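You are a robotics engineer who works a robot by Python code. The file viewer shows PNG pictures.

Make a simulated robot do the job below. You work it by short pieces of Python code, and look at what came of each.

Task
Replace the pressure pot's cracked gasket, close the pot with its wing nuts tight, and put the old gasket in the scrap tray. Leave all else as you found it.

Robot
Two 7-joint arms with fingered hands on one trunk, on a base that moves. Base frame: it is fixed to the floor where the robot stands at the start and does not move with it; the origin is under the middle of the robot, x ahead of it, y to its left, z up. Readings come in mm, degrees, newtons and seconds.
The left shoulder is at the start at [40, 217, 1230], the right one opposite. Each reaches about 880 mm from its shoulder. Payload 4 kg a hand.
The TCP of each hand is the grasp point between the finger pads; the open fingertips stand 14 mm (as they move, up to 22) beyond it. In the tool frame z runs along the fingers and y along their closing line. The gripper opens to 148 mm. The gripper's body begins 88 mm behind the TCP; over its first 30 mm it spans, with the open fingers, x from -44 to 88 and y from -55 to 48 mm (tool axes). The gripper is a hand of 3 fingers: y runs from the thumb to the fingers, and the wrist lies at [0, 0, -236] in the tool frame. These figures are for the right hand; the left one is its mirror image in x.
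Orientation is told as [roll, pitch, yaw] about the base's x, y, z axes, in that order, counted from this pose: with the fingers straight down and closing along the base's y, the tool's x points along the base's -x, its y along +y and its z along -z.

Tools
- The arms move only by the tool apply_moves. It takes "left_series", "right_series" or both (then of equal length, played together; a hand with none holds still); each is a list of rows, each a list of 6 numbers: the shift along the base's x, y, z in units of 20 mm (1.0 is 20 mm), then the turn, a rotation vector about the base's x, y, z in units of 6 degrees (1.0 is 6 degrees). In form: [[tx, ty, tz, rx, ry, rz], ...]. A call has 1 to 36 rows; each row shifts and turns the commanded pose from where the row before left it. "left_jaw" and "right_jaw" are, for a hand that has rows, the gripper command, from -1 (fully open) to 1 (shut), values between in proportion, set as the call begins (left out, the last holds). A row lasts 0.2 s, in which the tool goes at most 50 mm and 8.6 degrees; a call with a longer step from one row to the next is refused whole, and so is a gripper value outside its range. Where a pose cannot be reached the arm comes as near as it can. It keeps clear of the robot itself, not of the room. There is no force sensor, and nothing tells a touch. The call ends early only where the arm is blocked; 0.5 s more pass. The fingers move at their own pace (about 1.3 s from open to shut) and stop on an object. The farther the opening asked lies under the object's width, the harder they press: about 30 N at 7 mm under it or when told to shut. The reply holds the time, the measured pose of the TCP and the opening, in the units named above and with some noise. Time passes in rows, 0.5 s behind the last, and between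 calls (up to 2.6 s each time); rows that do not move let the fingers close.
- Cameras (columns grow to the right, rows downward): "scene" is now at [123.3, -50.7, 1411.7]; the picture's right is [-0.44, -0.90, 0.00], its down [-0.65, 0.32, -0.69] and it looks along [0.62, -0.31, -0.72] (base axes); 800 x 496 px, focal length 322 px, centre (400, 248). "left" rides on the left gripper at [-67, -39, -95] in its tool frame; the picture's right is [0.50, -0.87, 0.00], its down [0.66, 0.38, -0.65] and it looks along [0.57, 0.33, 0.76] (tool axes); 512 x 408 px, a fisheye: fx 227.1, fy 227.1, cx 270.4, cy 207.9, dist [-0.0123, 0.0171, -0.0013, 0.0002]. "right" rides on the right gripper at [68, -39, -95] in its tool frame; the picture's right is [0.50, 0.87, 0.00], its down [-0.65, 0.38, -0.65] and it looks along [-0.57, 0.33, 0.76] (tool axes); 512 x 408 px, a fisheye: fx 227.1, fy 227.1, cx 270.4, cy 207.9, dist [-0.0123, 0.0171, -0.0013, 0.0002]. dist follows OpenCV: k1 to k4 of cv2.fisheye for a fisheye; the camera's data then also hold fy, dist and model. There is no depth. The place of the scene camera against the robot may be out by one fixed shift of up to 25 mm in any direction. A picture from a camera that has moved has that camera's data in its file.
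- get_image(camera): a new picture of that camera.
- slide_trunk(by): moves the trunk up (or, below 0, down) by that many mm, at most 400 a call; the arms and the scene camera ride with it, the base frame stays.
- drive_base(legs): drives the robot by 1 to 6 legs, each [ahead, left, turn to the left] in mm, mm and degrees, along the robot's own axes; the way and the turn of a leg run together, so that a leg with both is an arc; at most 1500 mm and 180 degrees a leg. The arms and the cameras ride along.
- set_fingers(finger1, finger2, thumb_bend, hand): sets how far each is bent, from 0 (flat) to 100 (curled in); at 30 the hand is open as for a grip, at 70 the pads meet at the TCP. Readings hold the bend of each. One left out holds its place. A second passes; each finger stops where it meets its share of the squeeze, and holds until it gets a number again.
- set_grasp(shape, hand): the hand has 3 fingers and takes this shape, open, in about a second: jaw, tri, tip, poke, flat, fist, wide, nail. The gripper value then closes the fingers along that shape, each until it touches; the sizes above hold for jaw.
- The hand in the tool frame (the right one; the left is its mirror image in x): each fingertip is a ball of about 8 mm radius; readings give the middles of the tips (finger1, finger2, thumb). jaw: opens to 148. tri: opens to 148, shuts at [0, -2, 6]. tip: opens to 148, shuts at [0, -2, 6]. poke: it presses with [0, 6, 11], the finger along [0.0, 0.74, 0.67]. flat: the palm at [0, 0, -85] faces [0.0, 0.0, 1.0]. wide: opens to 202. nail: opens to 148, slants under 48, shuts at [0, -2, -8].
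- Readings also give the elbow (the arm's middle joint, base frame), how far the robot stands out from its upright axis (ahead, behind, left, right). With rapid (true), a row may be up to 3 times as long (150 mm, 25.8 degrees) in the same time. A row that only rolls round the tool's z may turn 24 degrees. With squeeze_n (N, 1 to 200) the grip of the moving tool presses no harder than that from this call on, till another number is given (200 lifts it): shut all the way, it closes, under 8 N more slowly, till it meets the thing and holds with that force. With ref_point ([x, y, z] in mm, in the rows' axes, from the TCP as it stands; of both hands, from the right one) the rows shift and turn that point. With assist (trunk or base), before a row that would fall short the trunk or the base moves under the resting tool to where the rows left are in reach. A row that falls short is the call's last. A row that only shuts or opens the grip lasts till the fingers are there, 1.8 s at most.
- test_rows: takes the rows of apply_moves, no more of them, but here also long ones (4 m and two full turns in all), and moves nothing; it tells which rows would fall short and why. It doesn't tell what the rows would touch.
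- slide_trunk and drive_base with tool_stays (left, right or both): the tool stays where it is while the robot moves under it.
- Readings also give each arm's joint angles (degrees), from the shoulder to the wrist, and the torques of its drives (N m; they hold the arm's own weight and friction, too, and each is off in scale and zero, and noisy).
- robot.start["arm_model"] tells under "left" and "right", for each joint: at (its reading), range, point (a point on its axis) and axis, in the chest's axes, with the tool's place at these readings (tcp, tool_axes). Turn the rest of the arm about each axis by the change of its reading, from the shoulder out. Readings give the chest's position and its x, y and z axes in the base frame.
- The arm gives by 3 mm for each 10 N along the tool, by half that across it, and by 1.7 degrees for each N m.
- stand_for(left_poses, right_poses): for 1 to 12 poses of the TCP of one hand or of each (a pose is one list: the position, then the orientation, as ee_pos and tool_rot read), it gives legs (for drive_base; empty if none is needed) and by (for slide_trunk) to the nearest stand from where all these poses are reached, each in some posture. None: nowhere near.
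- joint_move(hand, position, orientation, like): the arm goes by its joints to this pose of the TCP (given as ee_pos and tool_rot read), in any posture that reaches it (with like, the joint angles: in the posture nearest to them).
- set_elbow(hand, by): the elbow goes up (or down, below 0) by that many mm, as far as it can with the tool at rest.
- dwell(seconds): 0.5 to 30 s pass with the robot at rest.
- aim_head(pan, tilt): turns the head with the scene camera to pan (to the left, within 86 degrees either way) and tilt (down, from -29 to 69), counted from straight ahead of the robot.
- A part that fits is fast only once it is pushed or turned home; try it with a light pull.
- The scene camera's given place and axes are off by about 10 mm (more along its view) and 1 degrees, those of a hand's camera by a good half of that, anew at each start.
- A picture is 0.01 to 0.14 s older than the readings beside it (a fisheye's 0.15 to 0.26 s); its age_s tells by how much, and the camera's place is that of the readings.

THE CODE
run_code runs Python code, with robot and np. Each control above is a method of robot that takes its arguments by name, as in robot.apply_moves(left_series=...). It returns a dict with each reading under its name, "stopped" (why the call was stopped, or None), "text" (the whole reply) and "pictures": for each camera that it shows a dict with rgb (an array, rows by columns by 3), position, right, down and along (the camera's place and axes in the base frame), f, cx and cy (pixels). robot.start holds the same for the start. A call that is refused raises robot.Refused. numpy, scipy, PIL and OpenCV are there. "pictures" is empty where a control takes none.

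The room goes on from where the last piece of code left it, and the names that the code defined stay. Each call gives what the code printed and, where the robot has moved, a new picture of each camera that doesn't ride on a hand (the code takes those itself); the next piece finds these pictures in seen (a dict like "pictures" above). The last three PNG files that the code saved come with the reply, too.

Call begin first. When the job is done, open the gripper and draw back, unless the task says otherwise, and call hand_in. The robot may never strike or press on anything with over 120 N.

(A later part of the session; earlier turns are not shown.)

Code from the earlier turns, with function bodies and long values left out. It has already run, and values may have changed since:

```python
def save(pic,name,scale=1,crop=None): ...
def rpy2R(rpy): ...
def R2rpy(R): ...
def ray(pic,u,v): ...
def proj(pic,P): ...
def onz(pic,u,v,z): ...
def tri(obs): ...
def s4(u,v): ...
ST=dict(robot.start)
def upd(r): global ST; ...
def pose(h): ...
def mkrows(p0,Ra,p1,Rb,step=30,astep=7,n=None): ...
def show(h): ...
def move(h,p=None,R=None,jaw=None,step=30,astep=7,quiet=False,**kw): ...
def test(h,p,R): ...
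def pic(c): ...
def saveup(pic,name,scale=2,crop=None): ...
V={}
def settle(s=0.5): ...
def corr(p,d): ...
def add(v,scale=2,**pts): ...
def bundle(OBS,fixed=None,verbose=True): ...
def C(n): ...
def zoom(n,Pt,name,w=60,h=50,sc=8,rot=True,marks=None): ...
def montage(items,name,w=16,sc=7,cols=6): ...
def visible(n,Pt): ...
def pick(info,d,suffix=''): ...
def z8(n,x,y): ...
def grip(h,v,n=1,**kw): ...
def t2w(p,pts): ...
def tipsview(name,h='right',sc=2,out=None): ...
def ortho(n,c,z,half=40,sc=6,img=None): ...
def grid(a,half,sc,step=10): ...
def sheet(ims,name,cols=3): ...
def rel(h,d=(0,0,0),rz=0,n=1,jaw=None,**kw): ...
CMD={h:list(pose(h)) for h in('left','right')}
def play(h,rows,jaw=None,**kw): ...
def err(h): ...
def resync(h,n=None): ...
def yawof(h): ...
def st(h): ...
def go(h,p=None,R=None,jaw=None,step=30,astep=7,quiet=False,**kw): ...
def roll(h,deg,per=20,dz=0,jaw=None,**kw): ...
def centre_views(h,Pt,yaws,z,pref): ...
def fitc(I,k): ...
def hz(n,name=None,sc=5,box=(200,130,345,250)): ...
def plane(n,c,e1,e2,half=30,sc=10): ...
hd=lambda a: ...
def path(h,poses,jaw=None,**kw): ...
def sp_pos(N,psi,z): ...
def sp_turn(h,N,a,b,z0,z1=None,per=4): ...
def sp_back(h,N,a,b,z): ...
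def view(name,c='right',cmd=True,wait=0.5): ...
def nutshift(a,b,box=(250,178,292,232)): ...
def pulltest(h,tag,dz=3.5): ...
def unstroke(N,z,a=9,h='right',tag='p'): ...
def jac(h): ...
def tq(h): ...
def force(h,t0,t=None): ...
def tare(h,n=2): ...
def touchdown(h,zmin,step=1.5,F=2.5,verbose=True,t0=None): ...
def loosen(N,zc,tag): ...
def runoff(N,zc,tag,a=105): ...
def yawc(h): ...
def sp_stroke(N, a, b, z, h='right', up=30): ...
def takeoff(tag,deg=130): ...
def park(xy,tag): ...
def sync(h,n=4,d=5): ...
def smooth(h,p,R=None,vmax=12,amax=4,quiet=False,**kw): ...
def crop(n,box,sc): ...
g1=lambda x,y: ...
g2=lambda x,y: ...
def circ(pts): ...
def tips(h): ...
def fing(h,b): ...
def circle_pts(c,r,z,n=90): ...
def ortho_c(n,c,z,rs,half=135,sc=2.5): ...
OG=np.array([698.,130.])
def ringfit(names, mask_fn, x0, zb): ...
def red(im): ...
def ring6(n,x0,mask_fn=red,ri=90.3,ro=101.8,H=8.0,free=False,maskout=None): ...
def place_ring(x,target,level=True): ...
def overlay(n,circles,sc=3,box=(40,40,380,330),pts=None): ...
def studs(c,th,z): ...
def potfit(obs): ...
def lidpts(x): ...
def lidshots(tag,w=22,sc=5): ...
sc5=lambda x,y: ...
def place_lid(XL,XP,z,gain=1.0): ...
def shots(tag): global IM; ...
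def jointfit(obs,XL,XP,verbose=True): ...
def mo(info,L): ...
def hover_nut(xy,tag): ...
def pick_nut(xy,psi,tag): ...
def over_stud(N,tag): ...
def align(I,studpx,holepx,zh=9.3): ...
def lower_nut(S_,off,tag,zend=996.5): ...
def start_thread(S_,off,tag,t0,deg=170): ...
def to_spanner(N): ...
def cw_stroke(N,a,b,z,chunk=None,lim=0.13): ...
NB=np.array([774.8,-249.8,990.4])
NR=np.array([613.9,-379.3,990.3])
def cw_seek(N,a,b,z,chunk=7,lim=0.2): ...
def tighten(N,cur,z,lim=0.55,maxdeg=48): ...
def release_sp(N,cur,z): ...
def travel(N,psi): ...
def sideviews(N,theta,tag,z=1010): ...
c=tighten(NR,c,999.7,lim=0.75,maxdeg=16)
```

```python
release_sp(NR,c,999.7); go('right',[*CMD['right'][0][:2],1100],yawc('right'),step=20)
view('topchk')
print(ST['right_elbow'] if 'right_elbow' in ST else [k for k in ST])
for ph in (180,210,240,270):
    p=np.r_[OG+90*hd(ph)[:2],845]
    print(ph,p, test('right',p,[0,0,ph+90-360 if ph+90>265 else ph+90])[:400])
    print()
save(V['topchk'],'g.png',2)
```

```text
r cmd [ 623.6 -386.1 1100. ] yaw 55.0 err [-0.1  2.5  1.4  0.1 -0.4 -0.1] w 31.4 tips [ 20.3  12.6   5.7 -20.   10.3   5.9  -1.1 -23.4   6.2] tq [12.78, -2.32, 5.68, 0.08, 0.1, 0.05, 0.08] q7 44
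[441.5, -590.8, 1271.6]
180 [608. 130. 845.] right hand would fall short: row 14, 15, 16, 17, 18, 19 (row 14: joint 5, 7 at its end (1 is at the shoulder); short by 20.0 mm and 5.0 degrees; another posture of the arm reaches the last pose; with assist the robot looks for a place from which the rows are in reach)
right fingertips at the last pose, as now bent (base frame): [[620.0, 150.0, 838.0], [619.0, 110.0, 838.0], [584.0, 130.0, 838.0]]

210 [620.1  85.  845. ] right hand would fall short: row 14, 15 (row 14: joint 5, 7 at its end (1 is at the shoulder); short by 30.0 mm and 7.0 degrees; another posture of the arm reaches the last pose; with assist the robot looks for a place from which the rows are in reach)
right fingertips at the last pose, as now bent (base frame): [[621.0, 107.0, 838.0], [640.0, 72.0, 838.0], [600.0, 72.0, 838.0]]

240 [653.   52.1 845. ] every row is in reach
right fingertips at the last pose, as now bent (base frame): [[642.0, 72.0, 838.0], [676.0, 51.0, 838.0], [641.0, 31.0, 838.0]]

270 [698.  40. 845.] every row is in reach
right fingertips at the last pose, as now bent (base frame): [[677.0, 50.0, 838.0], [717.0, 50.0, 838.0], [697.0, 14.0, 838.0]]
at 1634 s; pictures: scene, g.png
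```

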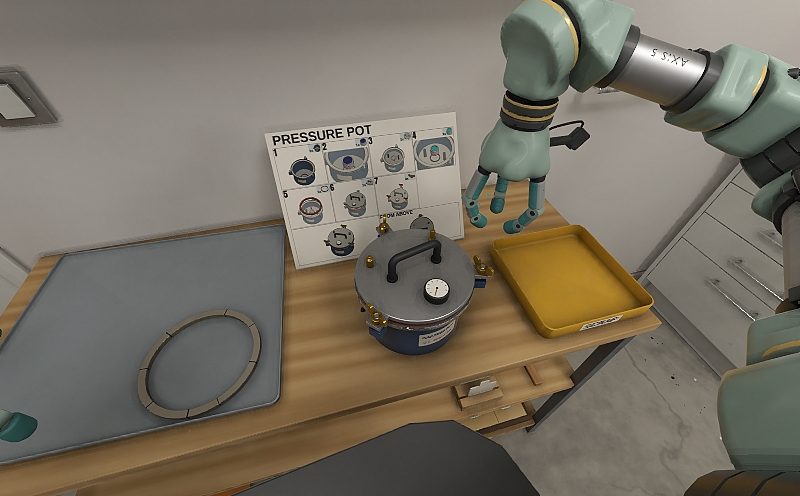

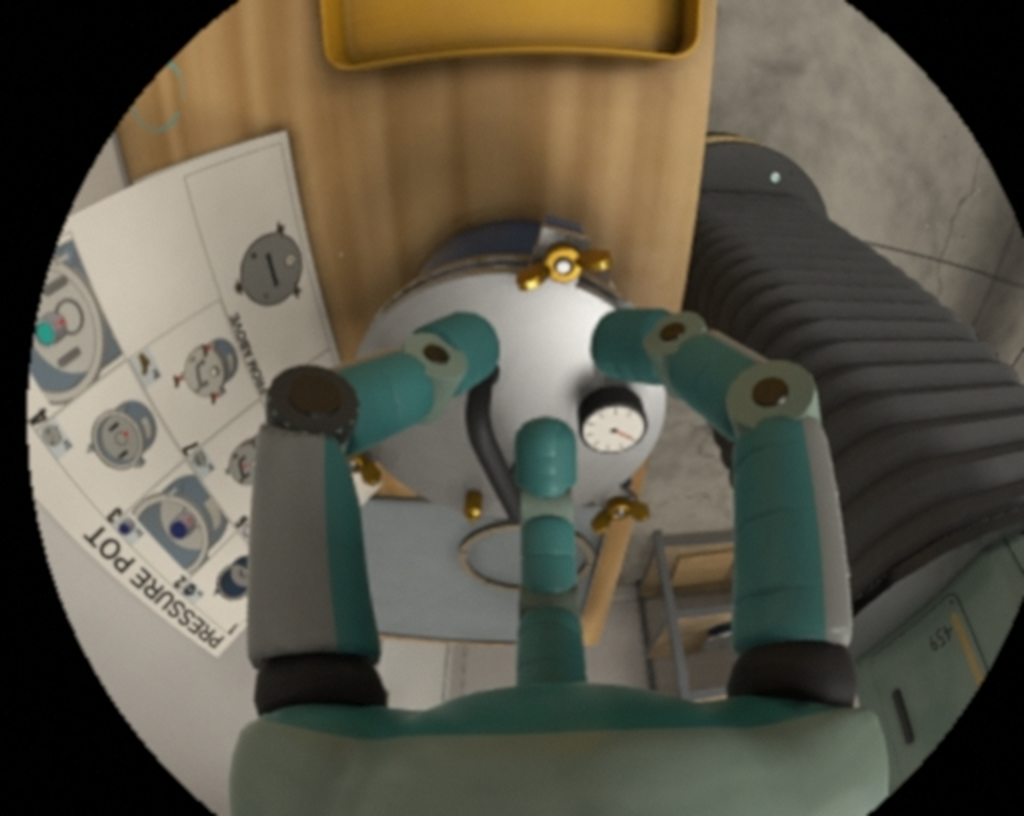

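```python
print(st('left'))
print(test('left',[480,420,1100],[0,0,90])[:200])
go('left',[480,420,1100],yawc('left'),step=25)
for p,y in (([635,-722,850],0),([635,-542,850],180),([725,-632,850],90),([699,-696,850],45)):
    print(p,y,test('right',p,[0,0,y])[:260].split('\n')[0])
go('right',[640,-640,1080],20,jaw=-0.6,step=25); sync('right',4,3)
view('tray1'); save(V['tray1'],'g.png',2)
```

```text
l cmd [ 560.  250. 1100.] yaw 90.0 err [ 0.8 -0.9  2.4  0.  -0.2  0.2] w 147.5 tips [-71.3  41.4   6.4  70.8  40.4   7.   -0.7 -82.    6.5] tq [10.49, -4.83, 4.49, -1.01, -0.04, -0.24, -0.01] q7 17
None
every row is in reach
left fingertips at the last pose, as now bent (base frame): [[439.0, 491.0, 1092.0], [439.0, 349.0, 1092.0], [562.0, 420.0, 1091.0]]
l cmd [ 480.  420. 1100.] yaw 90.0 err [ 1.1 -3.2  0.5 -0.1 -0.2  0.2] w 147.5 tips [-71.3  41.4   6.4  70.8  40.4   7.   -0.7 -82.    6.5] tq [3.97, -9.34, 4.68, -0.59, -0.13, -0.11, -0.03] q7 -32
[635, -722, 850] 0 every row is in reach
[635, -542, 850] 180 every row is in reach
[725, -632, 850] 90 every row is in reach
[699, -696, 850] 45 every row is in reach
r cmd [ 640. -640. 1080.] yaw 20.0 err [-0.3  0.9  0.2 -0.   0.1  0.2] w 118.4 tips [ 57.4  33.3   6.3 -57.7  34.2   6.2  -0.5 -67.4   5.3] tq [11.15, -3.14, 5.5, 1.22, -0.02, 0.08, 0.03] q7 28
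resync right [-0.27, -0.08, 0.75, -0.13, 0.06, 0.2]
at 1642 s; pictures: scene, g.png
```

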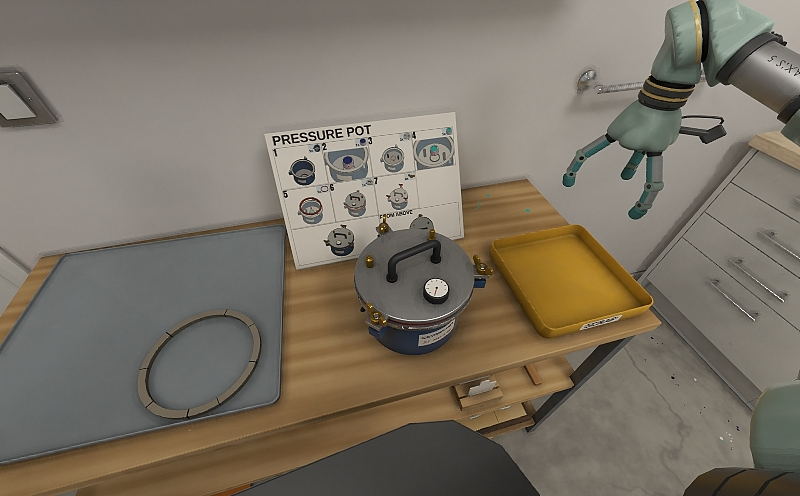

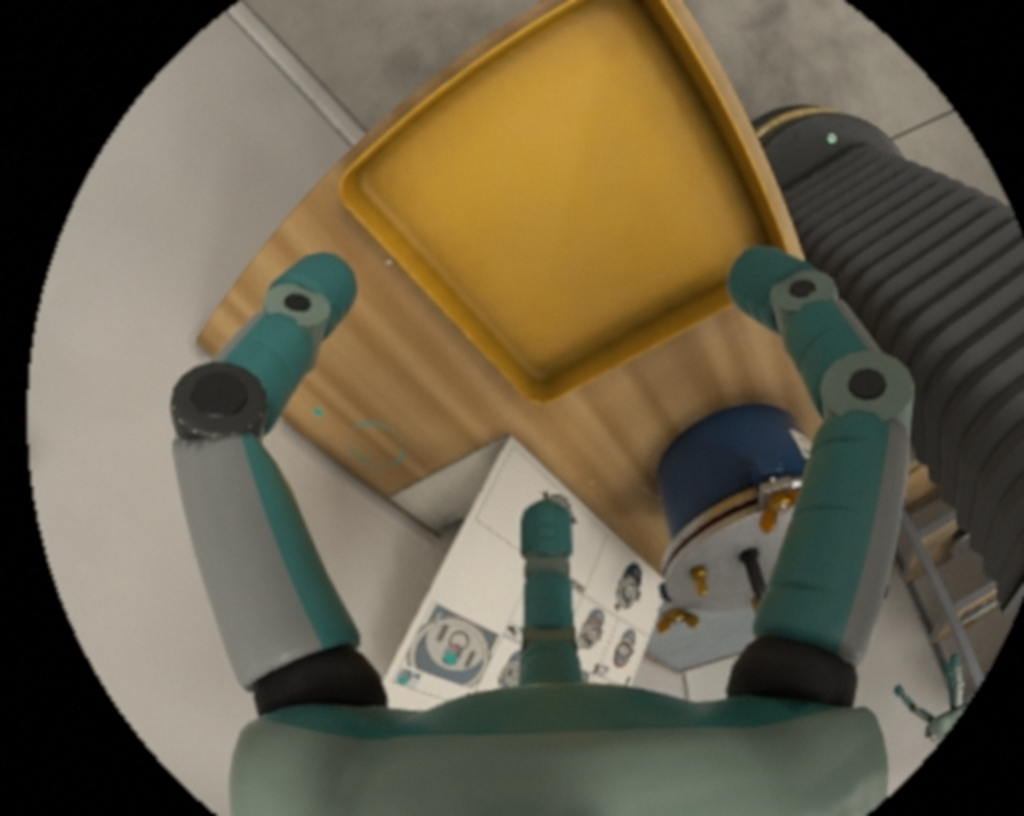

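```python
TC=np.array([635.,-632.])
sheet([grid(ortho('tray1',TC,878,180,2),180,2,20),ortho_c('tray1',TC,845,[90,102],180,2)],'g.png',2)
```

```text
at 1642 s; pictures: g.png
```

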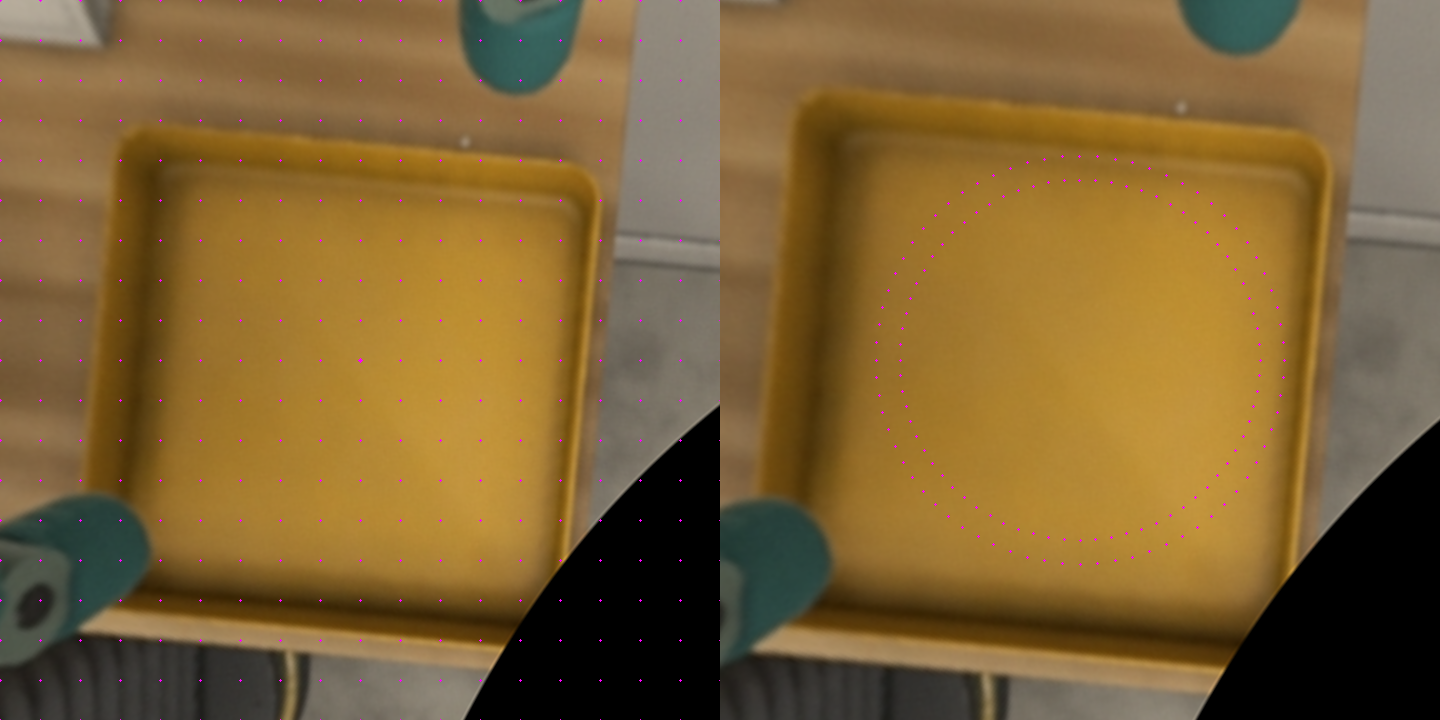

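```python
TC=np.array([621.,-620.5])
go('right',[600,-600,1130],0,step=25)
go('right',[600,20,1130],0,step=30)
go('right',[690,40,960],0,step=25)
upd(robot.set_grasp(shape='nail',hand='right')); grip('right',0.45,squeeze_n=200)
sync('right',4,3); view('og1')
sheet([ortho_c('og1',OG,850,[90,101.8]),],'g.png',1); save(V['og1'],'g2.png',1.5)
```

```text
r cmd [ 600. -600. 1130.] yaw 0.0 err [ 1.2 -1.3  1.4  0.2 -0.3 -0.2] w 118.5 tips [ 57.4  33.3   6.3 -57.7  34.2   6.2  -0.5 -67.4   5.3] tq [9.78, -4.6, 5.49, 0.75, -0.02, 0.1, 0.04] q7 49
r cmd [ 600.   20. 1130.] yaw 0.0 err [ 0.8  2.2 -1.2  0.1 -0.3 -0.2] w 118.5 tips [ 57.4  33.3   6.3 -57.7  34.2   6.2  -0.5 -67.4   5.3] tq [15.63, 0.79, 6.03, 0.23, 0.06, -0.04, 0.07] q7 135
r cmd [690.  40. 960.] yaw 0.0 err [ 1.1  1.3 -1.4  0.1 -0.3 -0.1] w 118.5 tips [ 57.4  33.3   6.3 -57.7  34.2   6.2  -0.5 -67.4   5.3] tq [17.46, -0.91, 5.62, 1.75, 0.09, 0.06, 0.04] q7 127
right jaw 0.45 w 38.0 bend [64.0, 64.0, 52.0] tips [[23.6, 14.2, -9.0], [-23.7, 13.1, -8.7], [-0.3, -27.7, -7.7]]
resync right [0.12, -0.08, -0.63, 0.1, -0.3, -0.15]
at 1657 s; pictures: scene, g.png, g2.png
```

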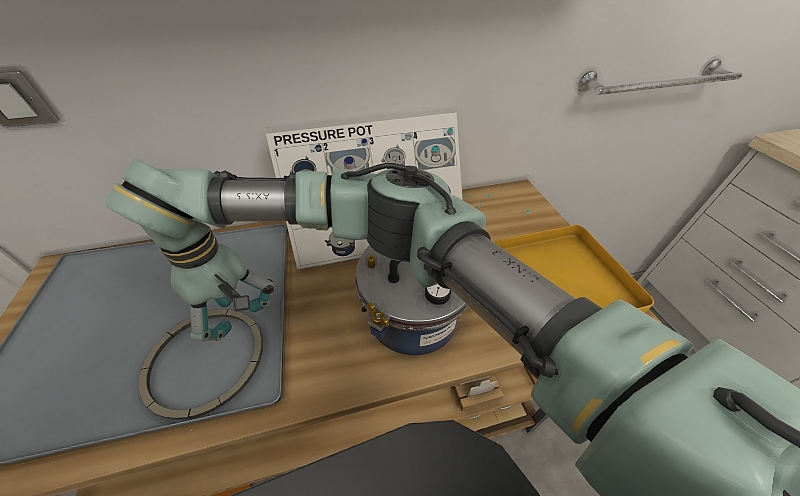

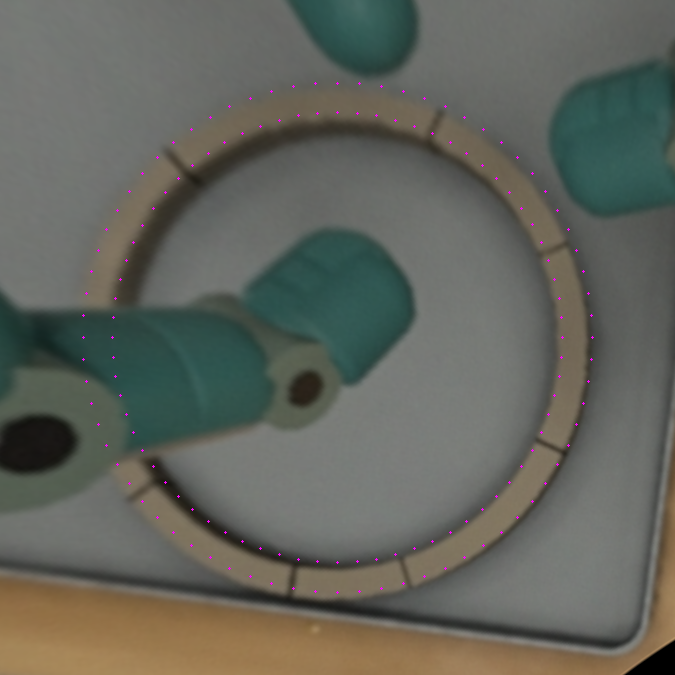

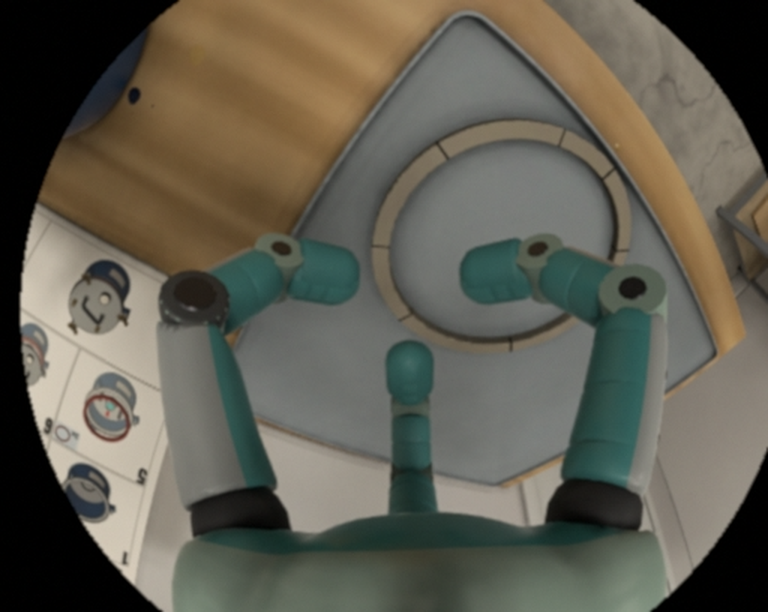

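```python
OG=np.array([697.,130.8])
print(ST['right_elbow'])
go('right',[697,40.8,900],0,step=15); print(ST['right_elbow'])
go('right',[697,40.8,868],0,step=10); print(ST['right_elbow'])
sync('right',4,2); view('og2')
a=ortho_c('og2',OG,850,[90,101.8]); sheet([a],'g.png',1); save(V['og2'],'g2.png',2)
```

```text
[589.6, -224.6, 1178.0]
r cmd [697.   40.8 900. ] yaw -0.0 err [ 0.9  0.3 -1.4 -0.2 -0.1 -0.1] w 38.8 tips [ 23.7  14.   -8.5 -24.3  13.5  -8.3  -0.3 -27.7  -7.7] tq [17.09, -1.65, 5.1, 2.57, 0.01, -0.04, 0.06] q7 127
[580.4, -217.0, 1146.3]
r cmd [697.   40.8 868. ] yaw 0.0 err [ 0.5 -0.5 -2.2 -0.2 -0.2 -0.1] w 38.8 tips [ 23.7  14.   -8.5 -24.3  13.5  -8.3  -0.3 -27.7  -7.7] tq [17.26, -2.86, 4.91, 2.27, 0.1, -0.01, 0.0] q7 127
[573.9, -214.4, 1125.0]
resync right [0.13, 0.43, -0.5, -0.18, -0.2, -0.1]
at 1663 s; pictures: scene, g.png, g2.png
```

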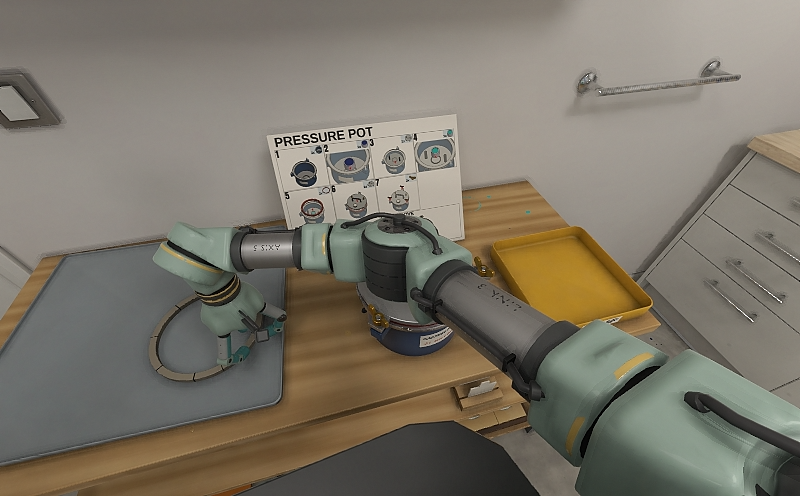

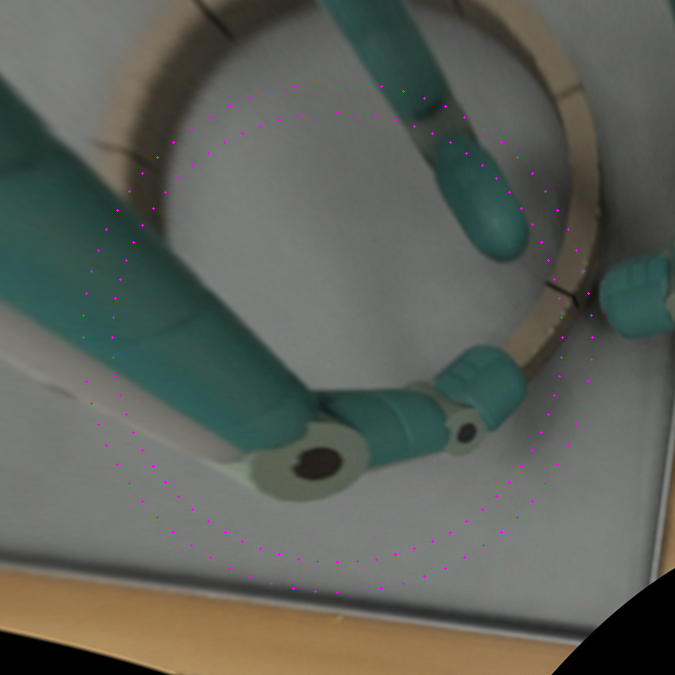

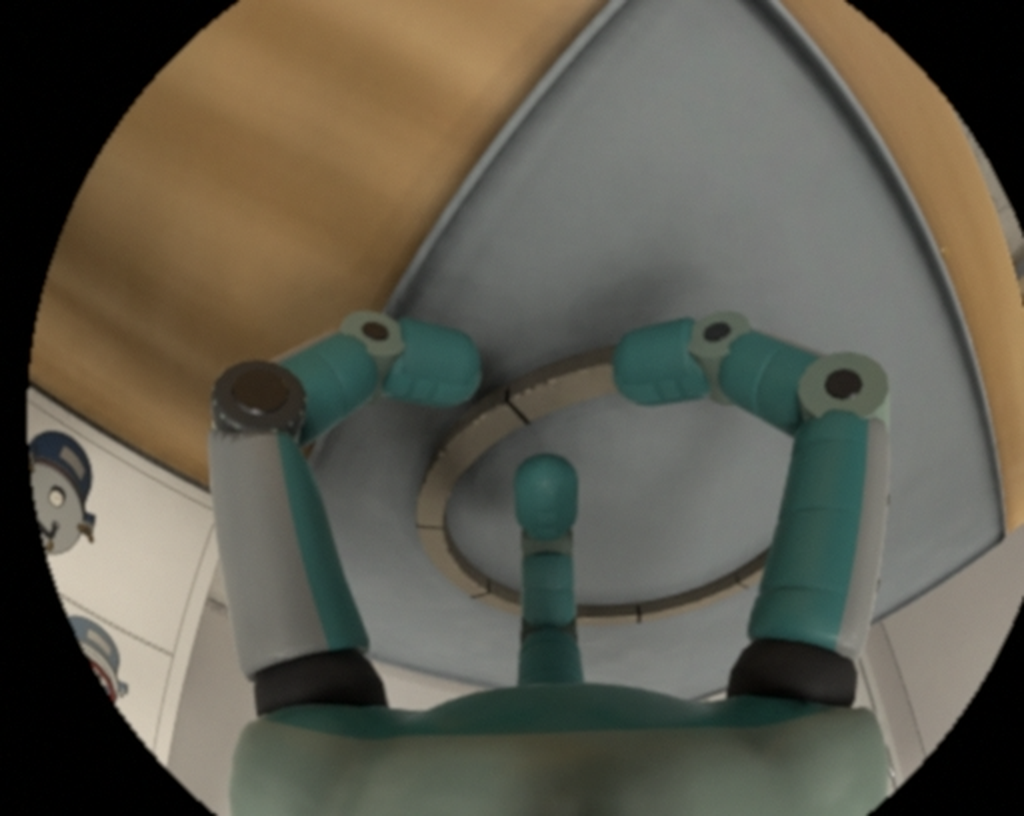

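```python
go('right',[697,40.8,960],0,step=15)
r=upd(robot.set_elbow(hand='right',by=60)); print(ST['right_elbow']); st('right')
view('og3'); settle(2); view('og4')
sheet([ortho_c('og3',[756,126],850,[90,101.8]),ortho_c('og4',[756,126],850,[90,101.8])],'g.png',2); save(V['og4'],'g2.png',1.5)
```

```text
r cmd [697.   40.8 960. ] yaw -0.0 err [ 1.  -0.2  3.7  0.2  0.4 -0. ] w 38.8 tips [ 23.7  14.   -8.5 -24.3  13.5  -8.3  -0.3 -27.7  -7.7] tq [18.18, -1.44, 5.33, 1.45, 0.15, 0.1, 0.0] q7 126
[592.8, -218.6, 1247.7]
r cmd [697.   40.8 960. ] yaw -0.0 err [ 1.  -0.5  3.7  0.1  0.4 -0. ] w 38.8 tips [ 23.7  14.   -8.5 -24.3  13.5  -8.3  -0.3 -27.7  -7.7] tq [17.35, 0.3, 5.12, -0.13, 0.19, -0.03, 0.09] q7 136
at 1669 s; pictures: scene, g.png, g2.png
```

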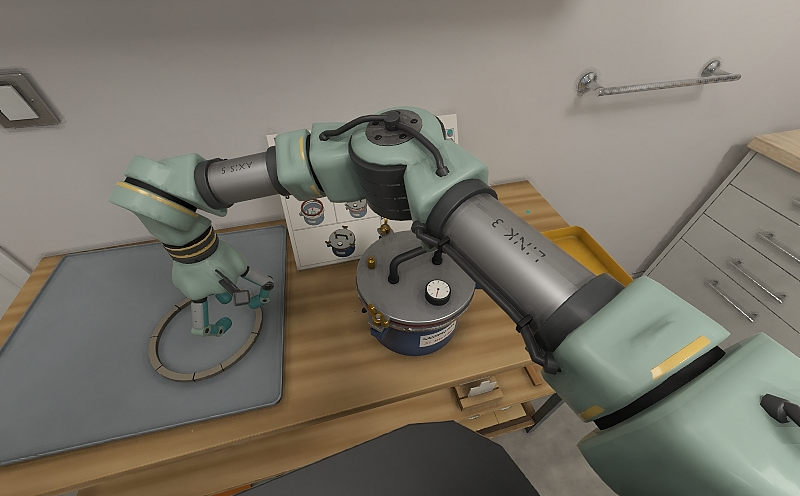

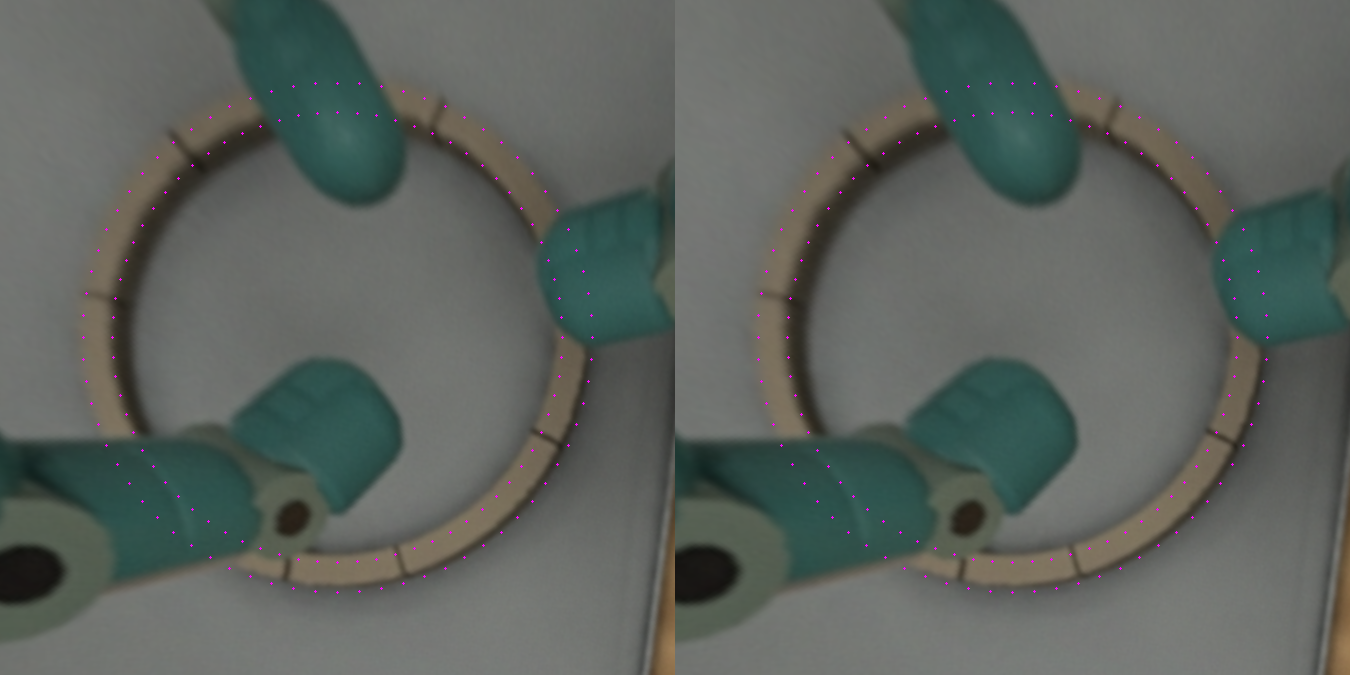

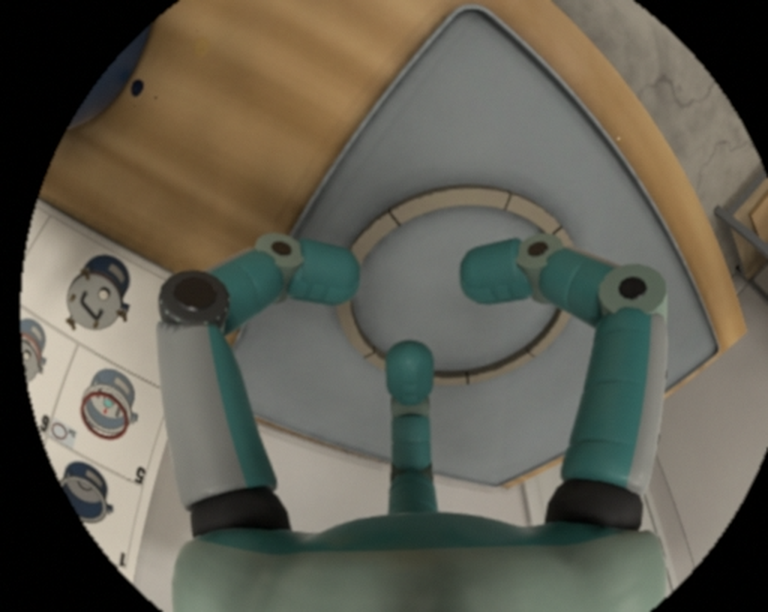

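```python
OG=np.array([758.,127.]); PH=258; yw=PH+90-360
P=OG+90*hd(PH)[:2]; print(P, test('right',[*P,843],[0,0,yw])[:200])
go('right',[*P,930],yw,step=15); print(ST['right_elbow'])
go('right',[*P,872],yw,step=10); print(ST['right_elbow'])
sync('right',4,2); view('og5')
sheet([ortho_c('og5',OG,850,[90,101.8])],'g.png',1); save(V['og5'],'g2.png',2)
```

```text
[739.3  39. ] every row is in reach
right fingertips at the last pose, as now bent (base frame): [[718.0, 58.0, 848.0], [765.0, 48.0, 848.0], [732.0, 12.0, 848.0]]
r cmd [739.3  39.  930. ] yaw -12.0 err [ 0.6 -1.3  0.7  0.4  0.3 -0. ] w 38.8 tips [ 23.7  14.   -8.5 -24.3  13.5  -8.3  -0.3 -27.7  -7.7] tq [18.97, 0.26, 4.56, 0.25, 0.03, -0.04, 0.08] q7 137
[589.3, -195.4, 1219.7]
r cmd [739.3  39.  872. ] yaw -12.0 err [-0.6 -1.3  0.5  0.3  0.3 -0. ] w 38.8 tips [ 23.7  14.   -8.5 -24.3  13.5  -8.3  -0.3 -27.7  -7.7] tq [17.95, -0.59, 4.15, 0.56, 0.04, -0.04, 0.09] q7 137
[582.0, -189.3, 1179.6]
resync right [0.91, -0.99, 0.13, 0.26, 0.25, -0.0]
at 1675 s; pictures: scene, g.png, g2.png
```

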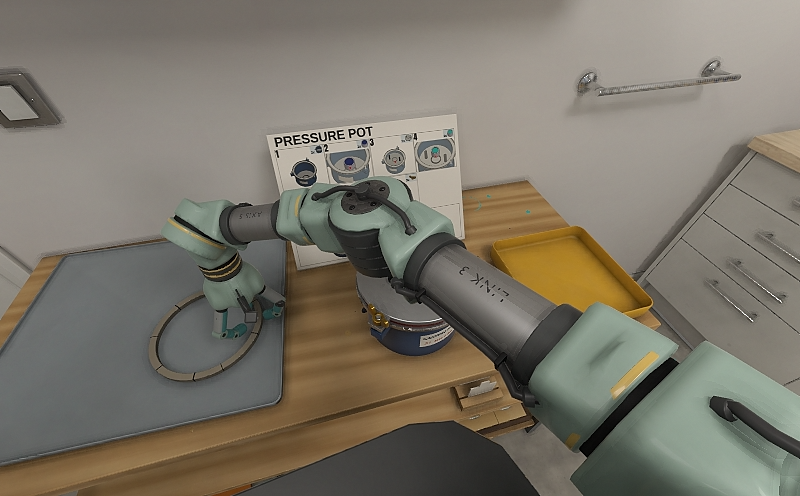

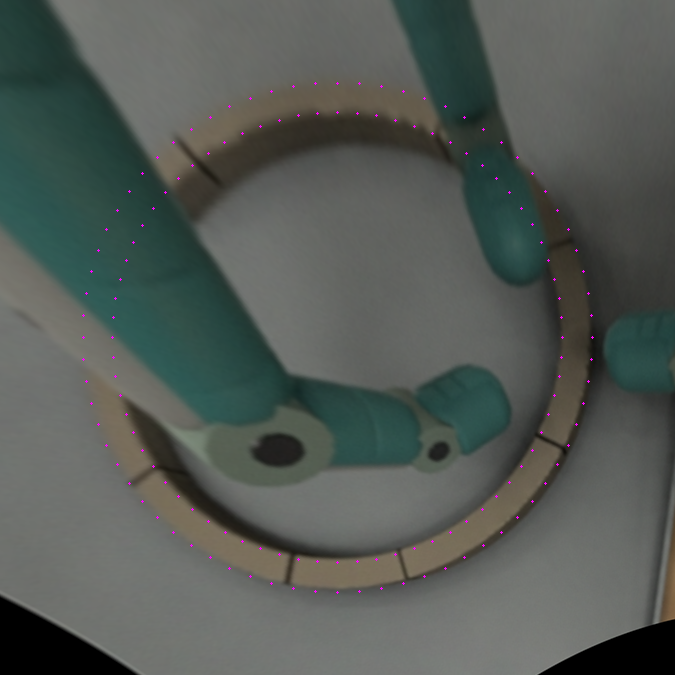

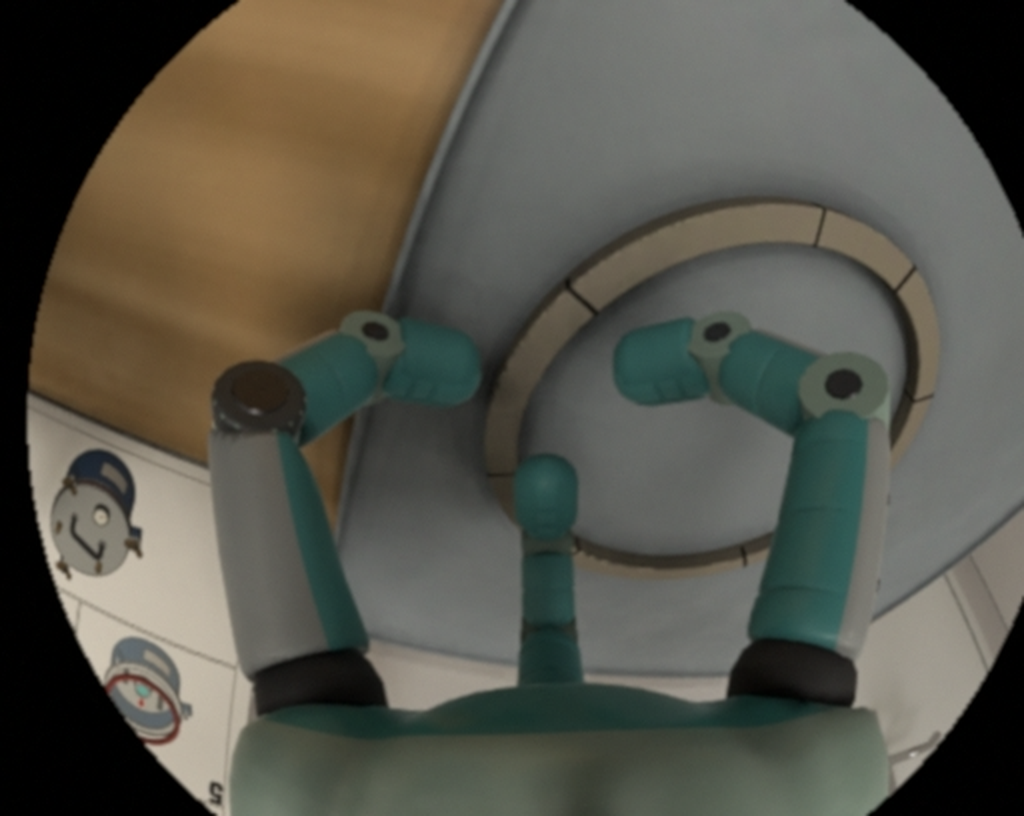

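```python
OG=np.array([758.7,127.]); P=OG+90*hd(PH)[:2]
go('right',[*P,852],yw,step=7); view('og6')
ok=touchdown('right',838,step=1.5,F=2.3); print(ok); view('og7')
sheet([ortho_c('og7',OG,850,[90,101.8])],'g.png',1); save(V['og7'],'g2.png',2); print(ST['right_elbow'])
```

```text
r cmd [740.  39. 852.] yaw -12.0 err [-0.6  0.2 -1.4  0.   0.1  0.1] w 38.8 tips [ 23.7  14.   -8.5 -24.3  13.5  -8.3  -0.3 -27.7  -7.7] tq [17.89, -1.8, 3.91, 0.21, 0.03, -0.04, 0.07] q7 137
z 849.0 F [-0.2 -0.2  0.7] ez -0.8
z 847.5 F [-0.4 -0.4  1.1] ez 0.2
z 846.0 F [-0.3 -0.4  1.4] ez -0.8
z 844.5 F [1.  0.9 3.1] ez 1.4
True
[575.2, -178.9, 1163.6]
at 1681 s; pictures: scene, g.png, g2.png
```

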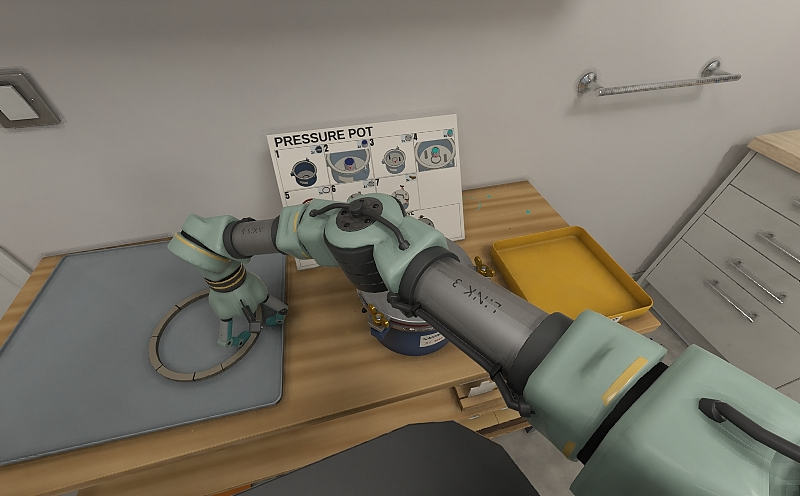

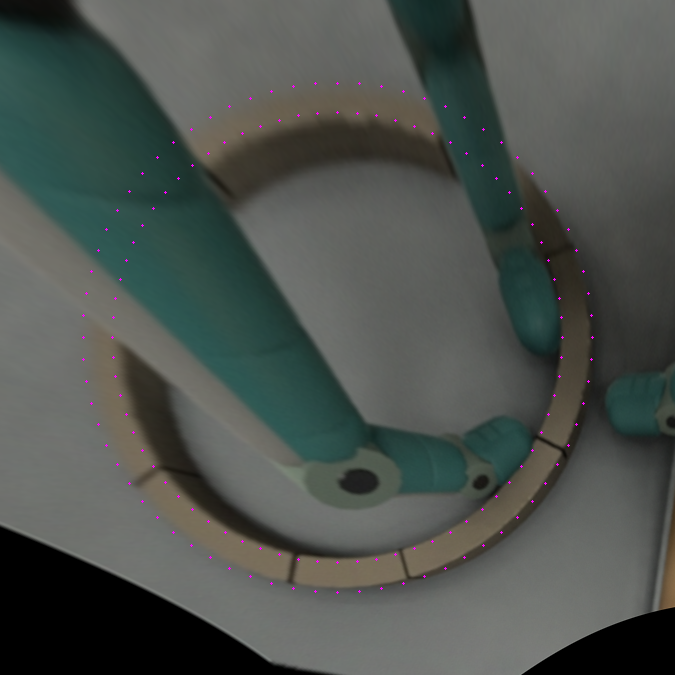

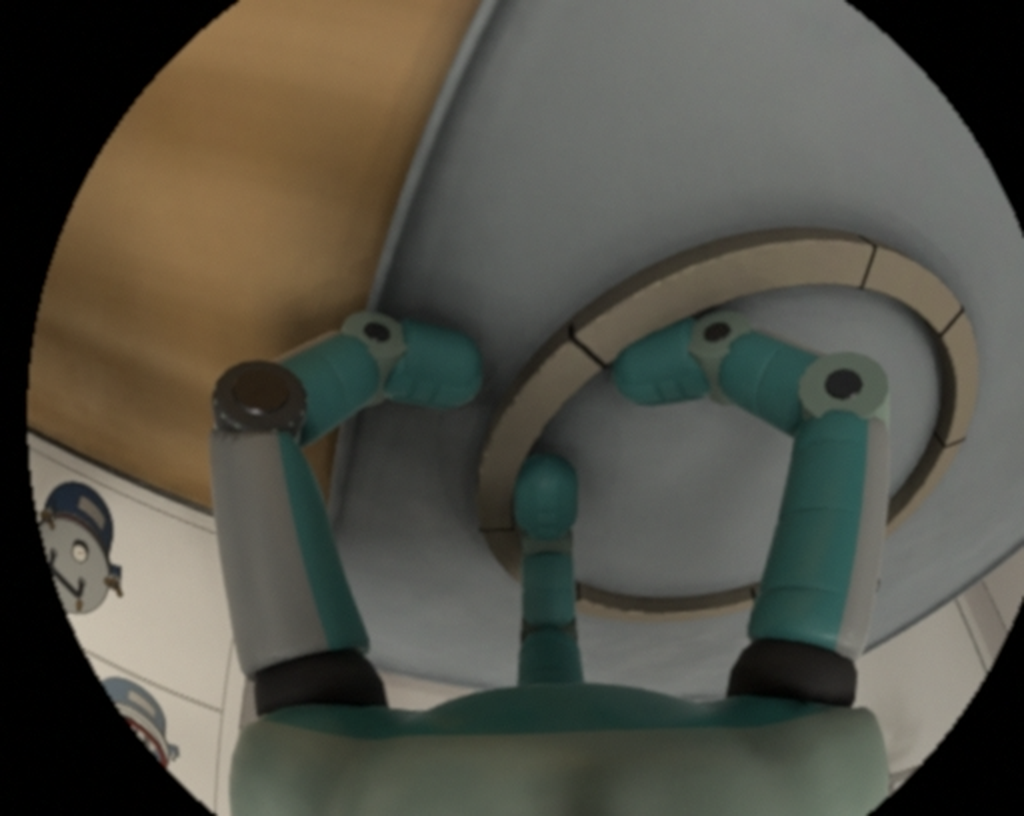

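```python
rel('right',(0,0,1.0))
grip('right',1,n=3,squeeze_n=12); settle(); view('og8'); st('right')
rel('right',(0,0,24),n=6); settle(); view('og9'); st('right')
smooth('right',[*CMD['right'][0][:2],915],vmax=8); view('og10')
sheet([V['og8']['rgb'],V['og9']['rgb'],V['og10']['rgb']],'g.png',3)
```

```text
right jaw 1 w 7.8 bend [74.0, 75.0, 58.0] tips [[6.4, 5.4, -8.2], [-4.8, 4.2, -8.3], [-0.3, -17.8, -7.8]]
r cmd [740.   39.  845.5] yaw -12.0 err [-1.   0.5 -1.4 -0.1  0.1  0. ] w 7.0 tips [  6.4   5.4  -8.2  -4.8   4.2  -8.3  -0.3 -17.8  -7.8] tq [18.78, -1.22, 4.11, 0.71, 0.19, 0.08, -0.06] q7 136
r cmd [740.   39.  869.5] yaw -12.0 err [-1.6  0.3 -1.  -0.2  0.1  0.1] w 6.6 tips [  7.    4.6  -8.5  -4.    4.5  -9.2  -0.7 -16.9  -8.3] tq [18.54, -1.52, 4.41, 0.17, 0.12, 0.01, 0.04] q7 137
r cmd [740.  39. 915.] yaw -12.0 err [ 0.  -1.  -1.4 -0.2  0.1  0.1] w 6.6 tips [  7.    4.6  -8.5  -4.    4.5  -9.2  -0.7 -16.9  -8.3] tq [19.19, 0.0, 4.82, 0.16, 0.18, 0.1, 0.03] q7 137
at 1690 s; pictures: scene, g.png
```

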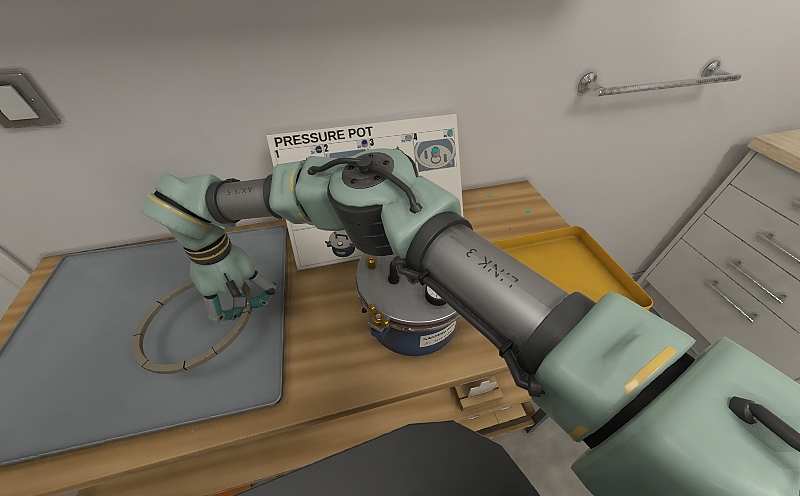

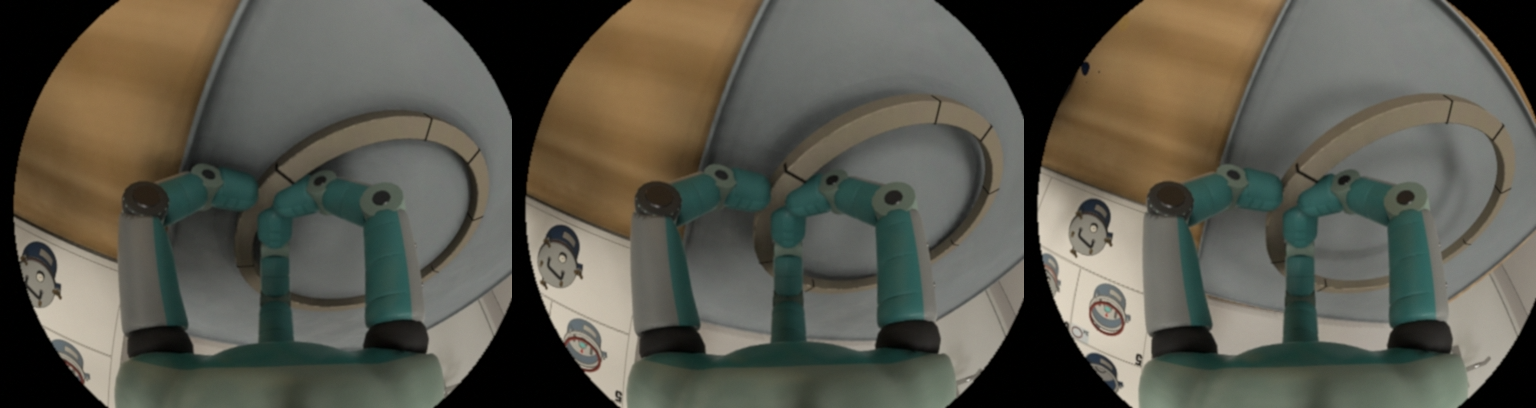

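```python
smooth('right',[630,30,960],-5,vmax=10); view('oc1')
smooth('right',[610,20,1110],0,vmax=10); view('oc2'); print(ST['right_elbow'])
sheet([V['og10']['rgb'],V['oc1']['rgb'],V['oc2']['rgb']],'g.png',3)
```

```text
r cmd [630.  30. 960.] yaw -5.0 err [-0.6 -0.1 -1.4 -0.1  0.1  0.1] w 6.6 tips [  7.    4.6  -8.5  -4.    4.5  -9.2  -0.7 -16.9  -8.3] tq [16.6, 0.89, 6.57, 0.46, 0.05, -0.08, 0.07] q7 157
r cmd [ 610.   20. 1110.] yaw -0.0 err [-1.4  0.6  1.3 -0.4  0.  -0.2] w 6.6 tips [  7.    4.6  -8.5  -4.    4.5  -9.2  -0.7 -16.9  -8.3] tq [16.6, 2.73, 6.19, -1.02, 0.16, 0.08, 0.06] q7 147
[574.4, -260.7, 1353.4]
at 1700 s; pictures: scene, g.png
```

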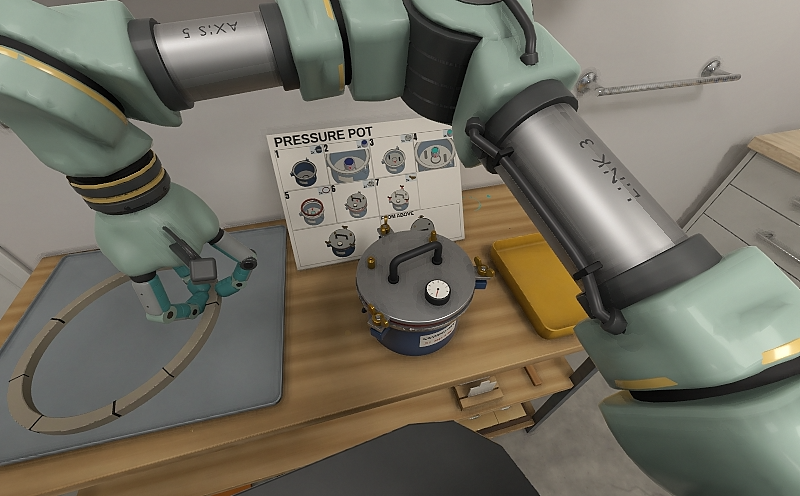

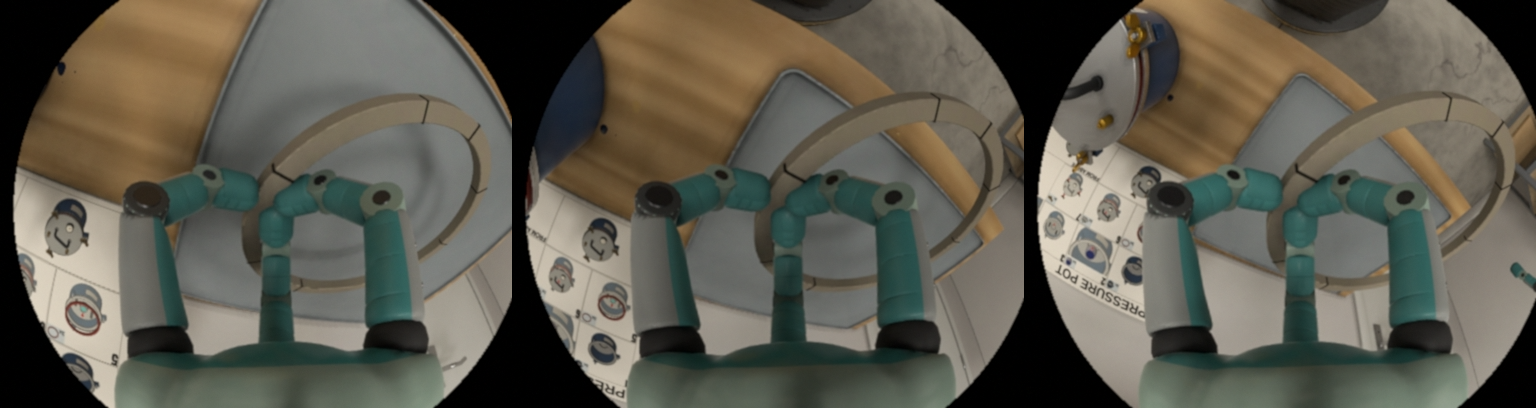

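```python
smooth('right',[640,-330,1112],15,vmax=18); view('oc3')
smooth('right',[679,-690,1100],40,vmax=18); view('oc4')
smooth('right',[679,-690,960],40,vmax=12); sync('right',2,1); view('oc5')
sheet([V['oc3']['rgb'],V['oc4']['rgb']],'g.png',2); save(V['oc5'],'g2.png',2)
```

```text
r cmd [ 640. -330. 1112.] yaw 15.0 err [-1.4  0.2  0.2 -0.2 -0.1 -0.3] w 6.5 tips [  7.    4.6  -8.5  -4.    4.5  -9.2  -0.7 -16.9  -8.3] tq [13.96, -3.19, 5.77, -0.78, 0.06, 0.05, 0.03] q7 99
r cmd [ 679. -690. 1100.] yaw 40.0 err [-1.  -0.8 -0.3  0.2  0.1 -0.2] w 6.4 tips [  7.    4.6  -8.5  -4.    4.5  -9.2  -0.7 -16.9  -8.3] tq [13.33, -7.81, 4.7, -0.55, 0.02, 0.12, 0.08] q7 -0
r cmd [ 679. -690.  960.] yaw 40.0 err [-2.7 -0.4  0.5  0.2  0.1 -0.2] w 6.4 tips [  7.    4.6  -8.5  -4.    4.5  -9.2  -0.7 -16.9  -8.3] tq [12.88, -2.77, 4.89, -0.48, 0.06, 0.06, 0.07] q7 12
resync right [-2.4, 0.0, 1.25, 0.15, 0.13, -0.2]
at 1721 s; pictures: scene, g.png, g2.png
```

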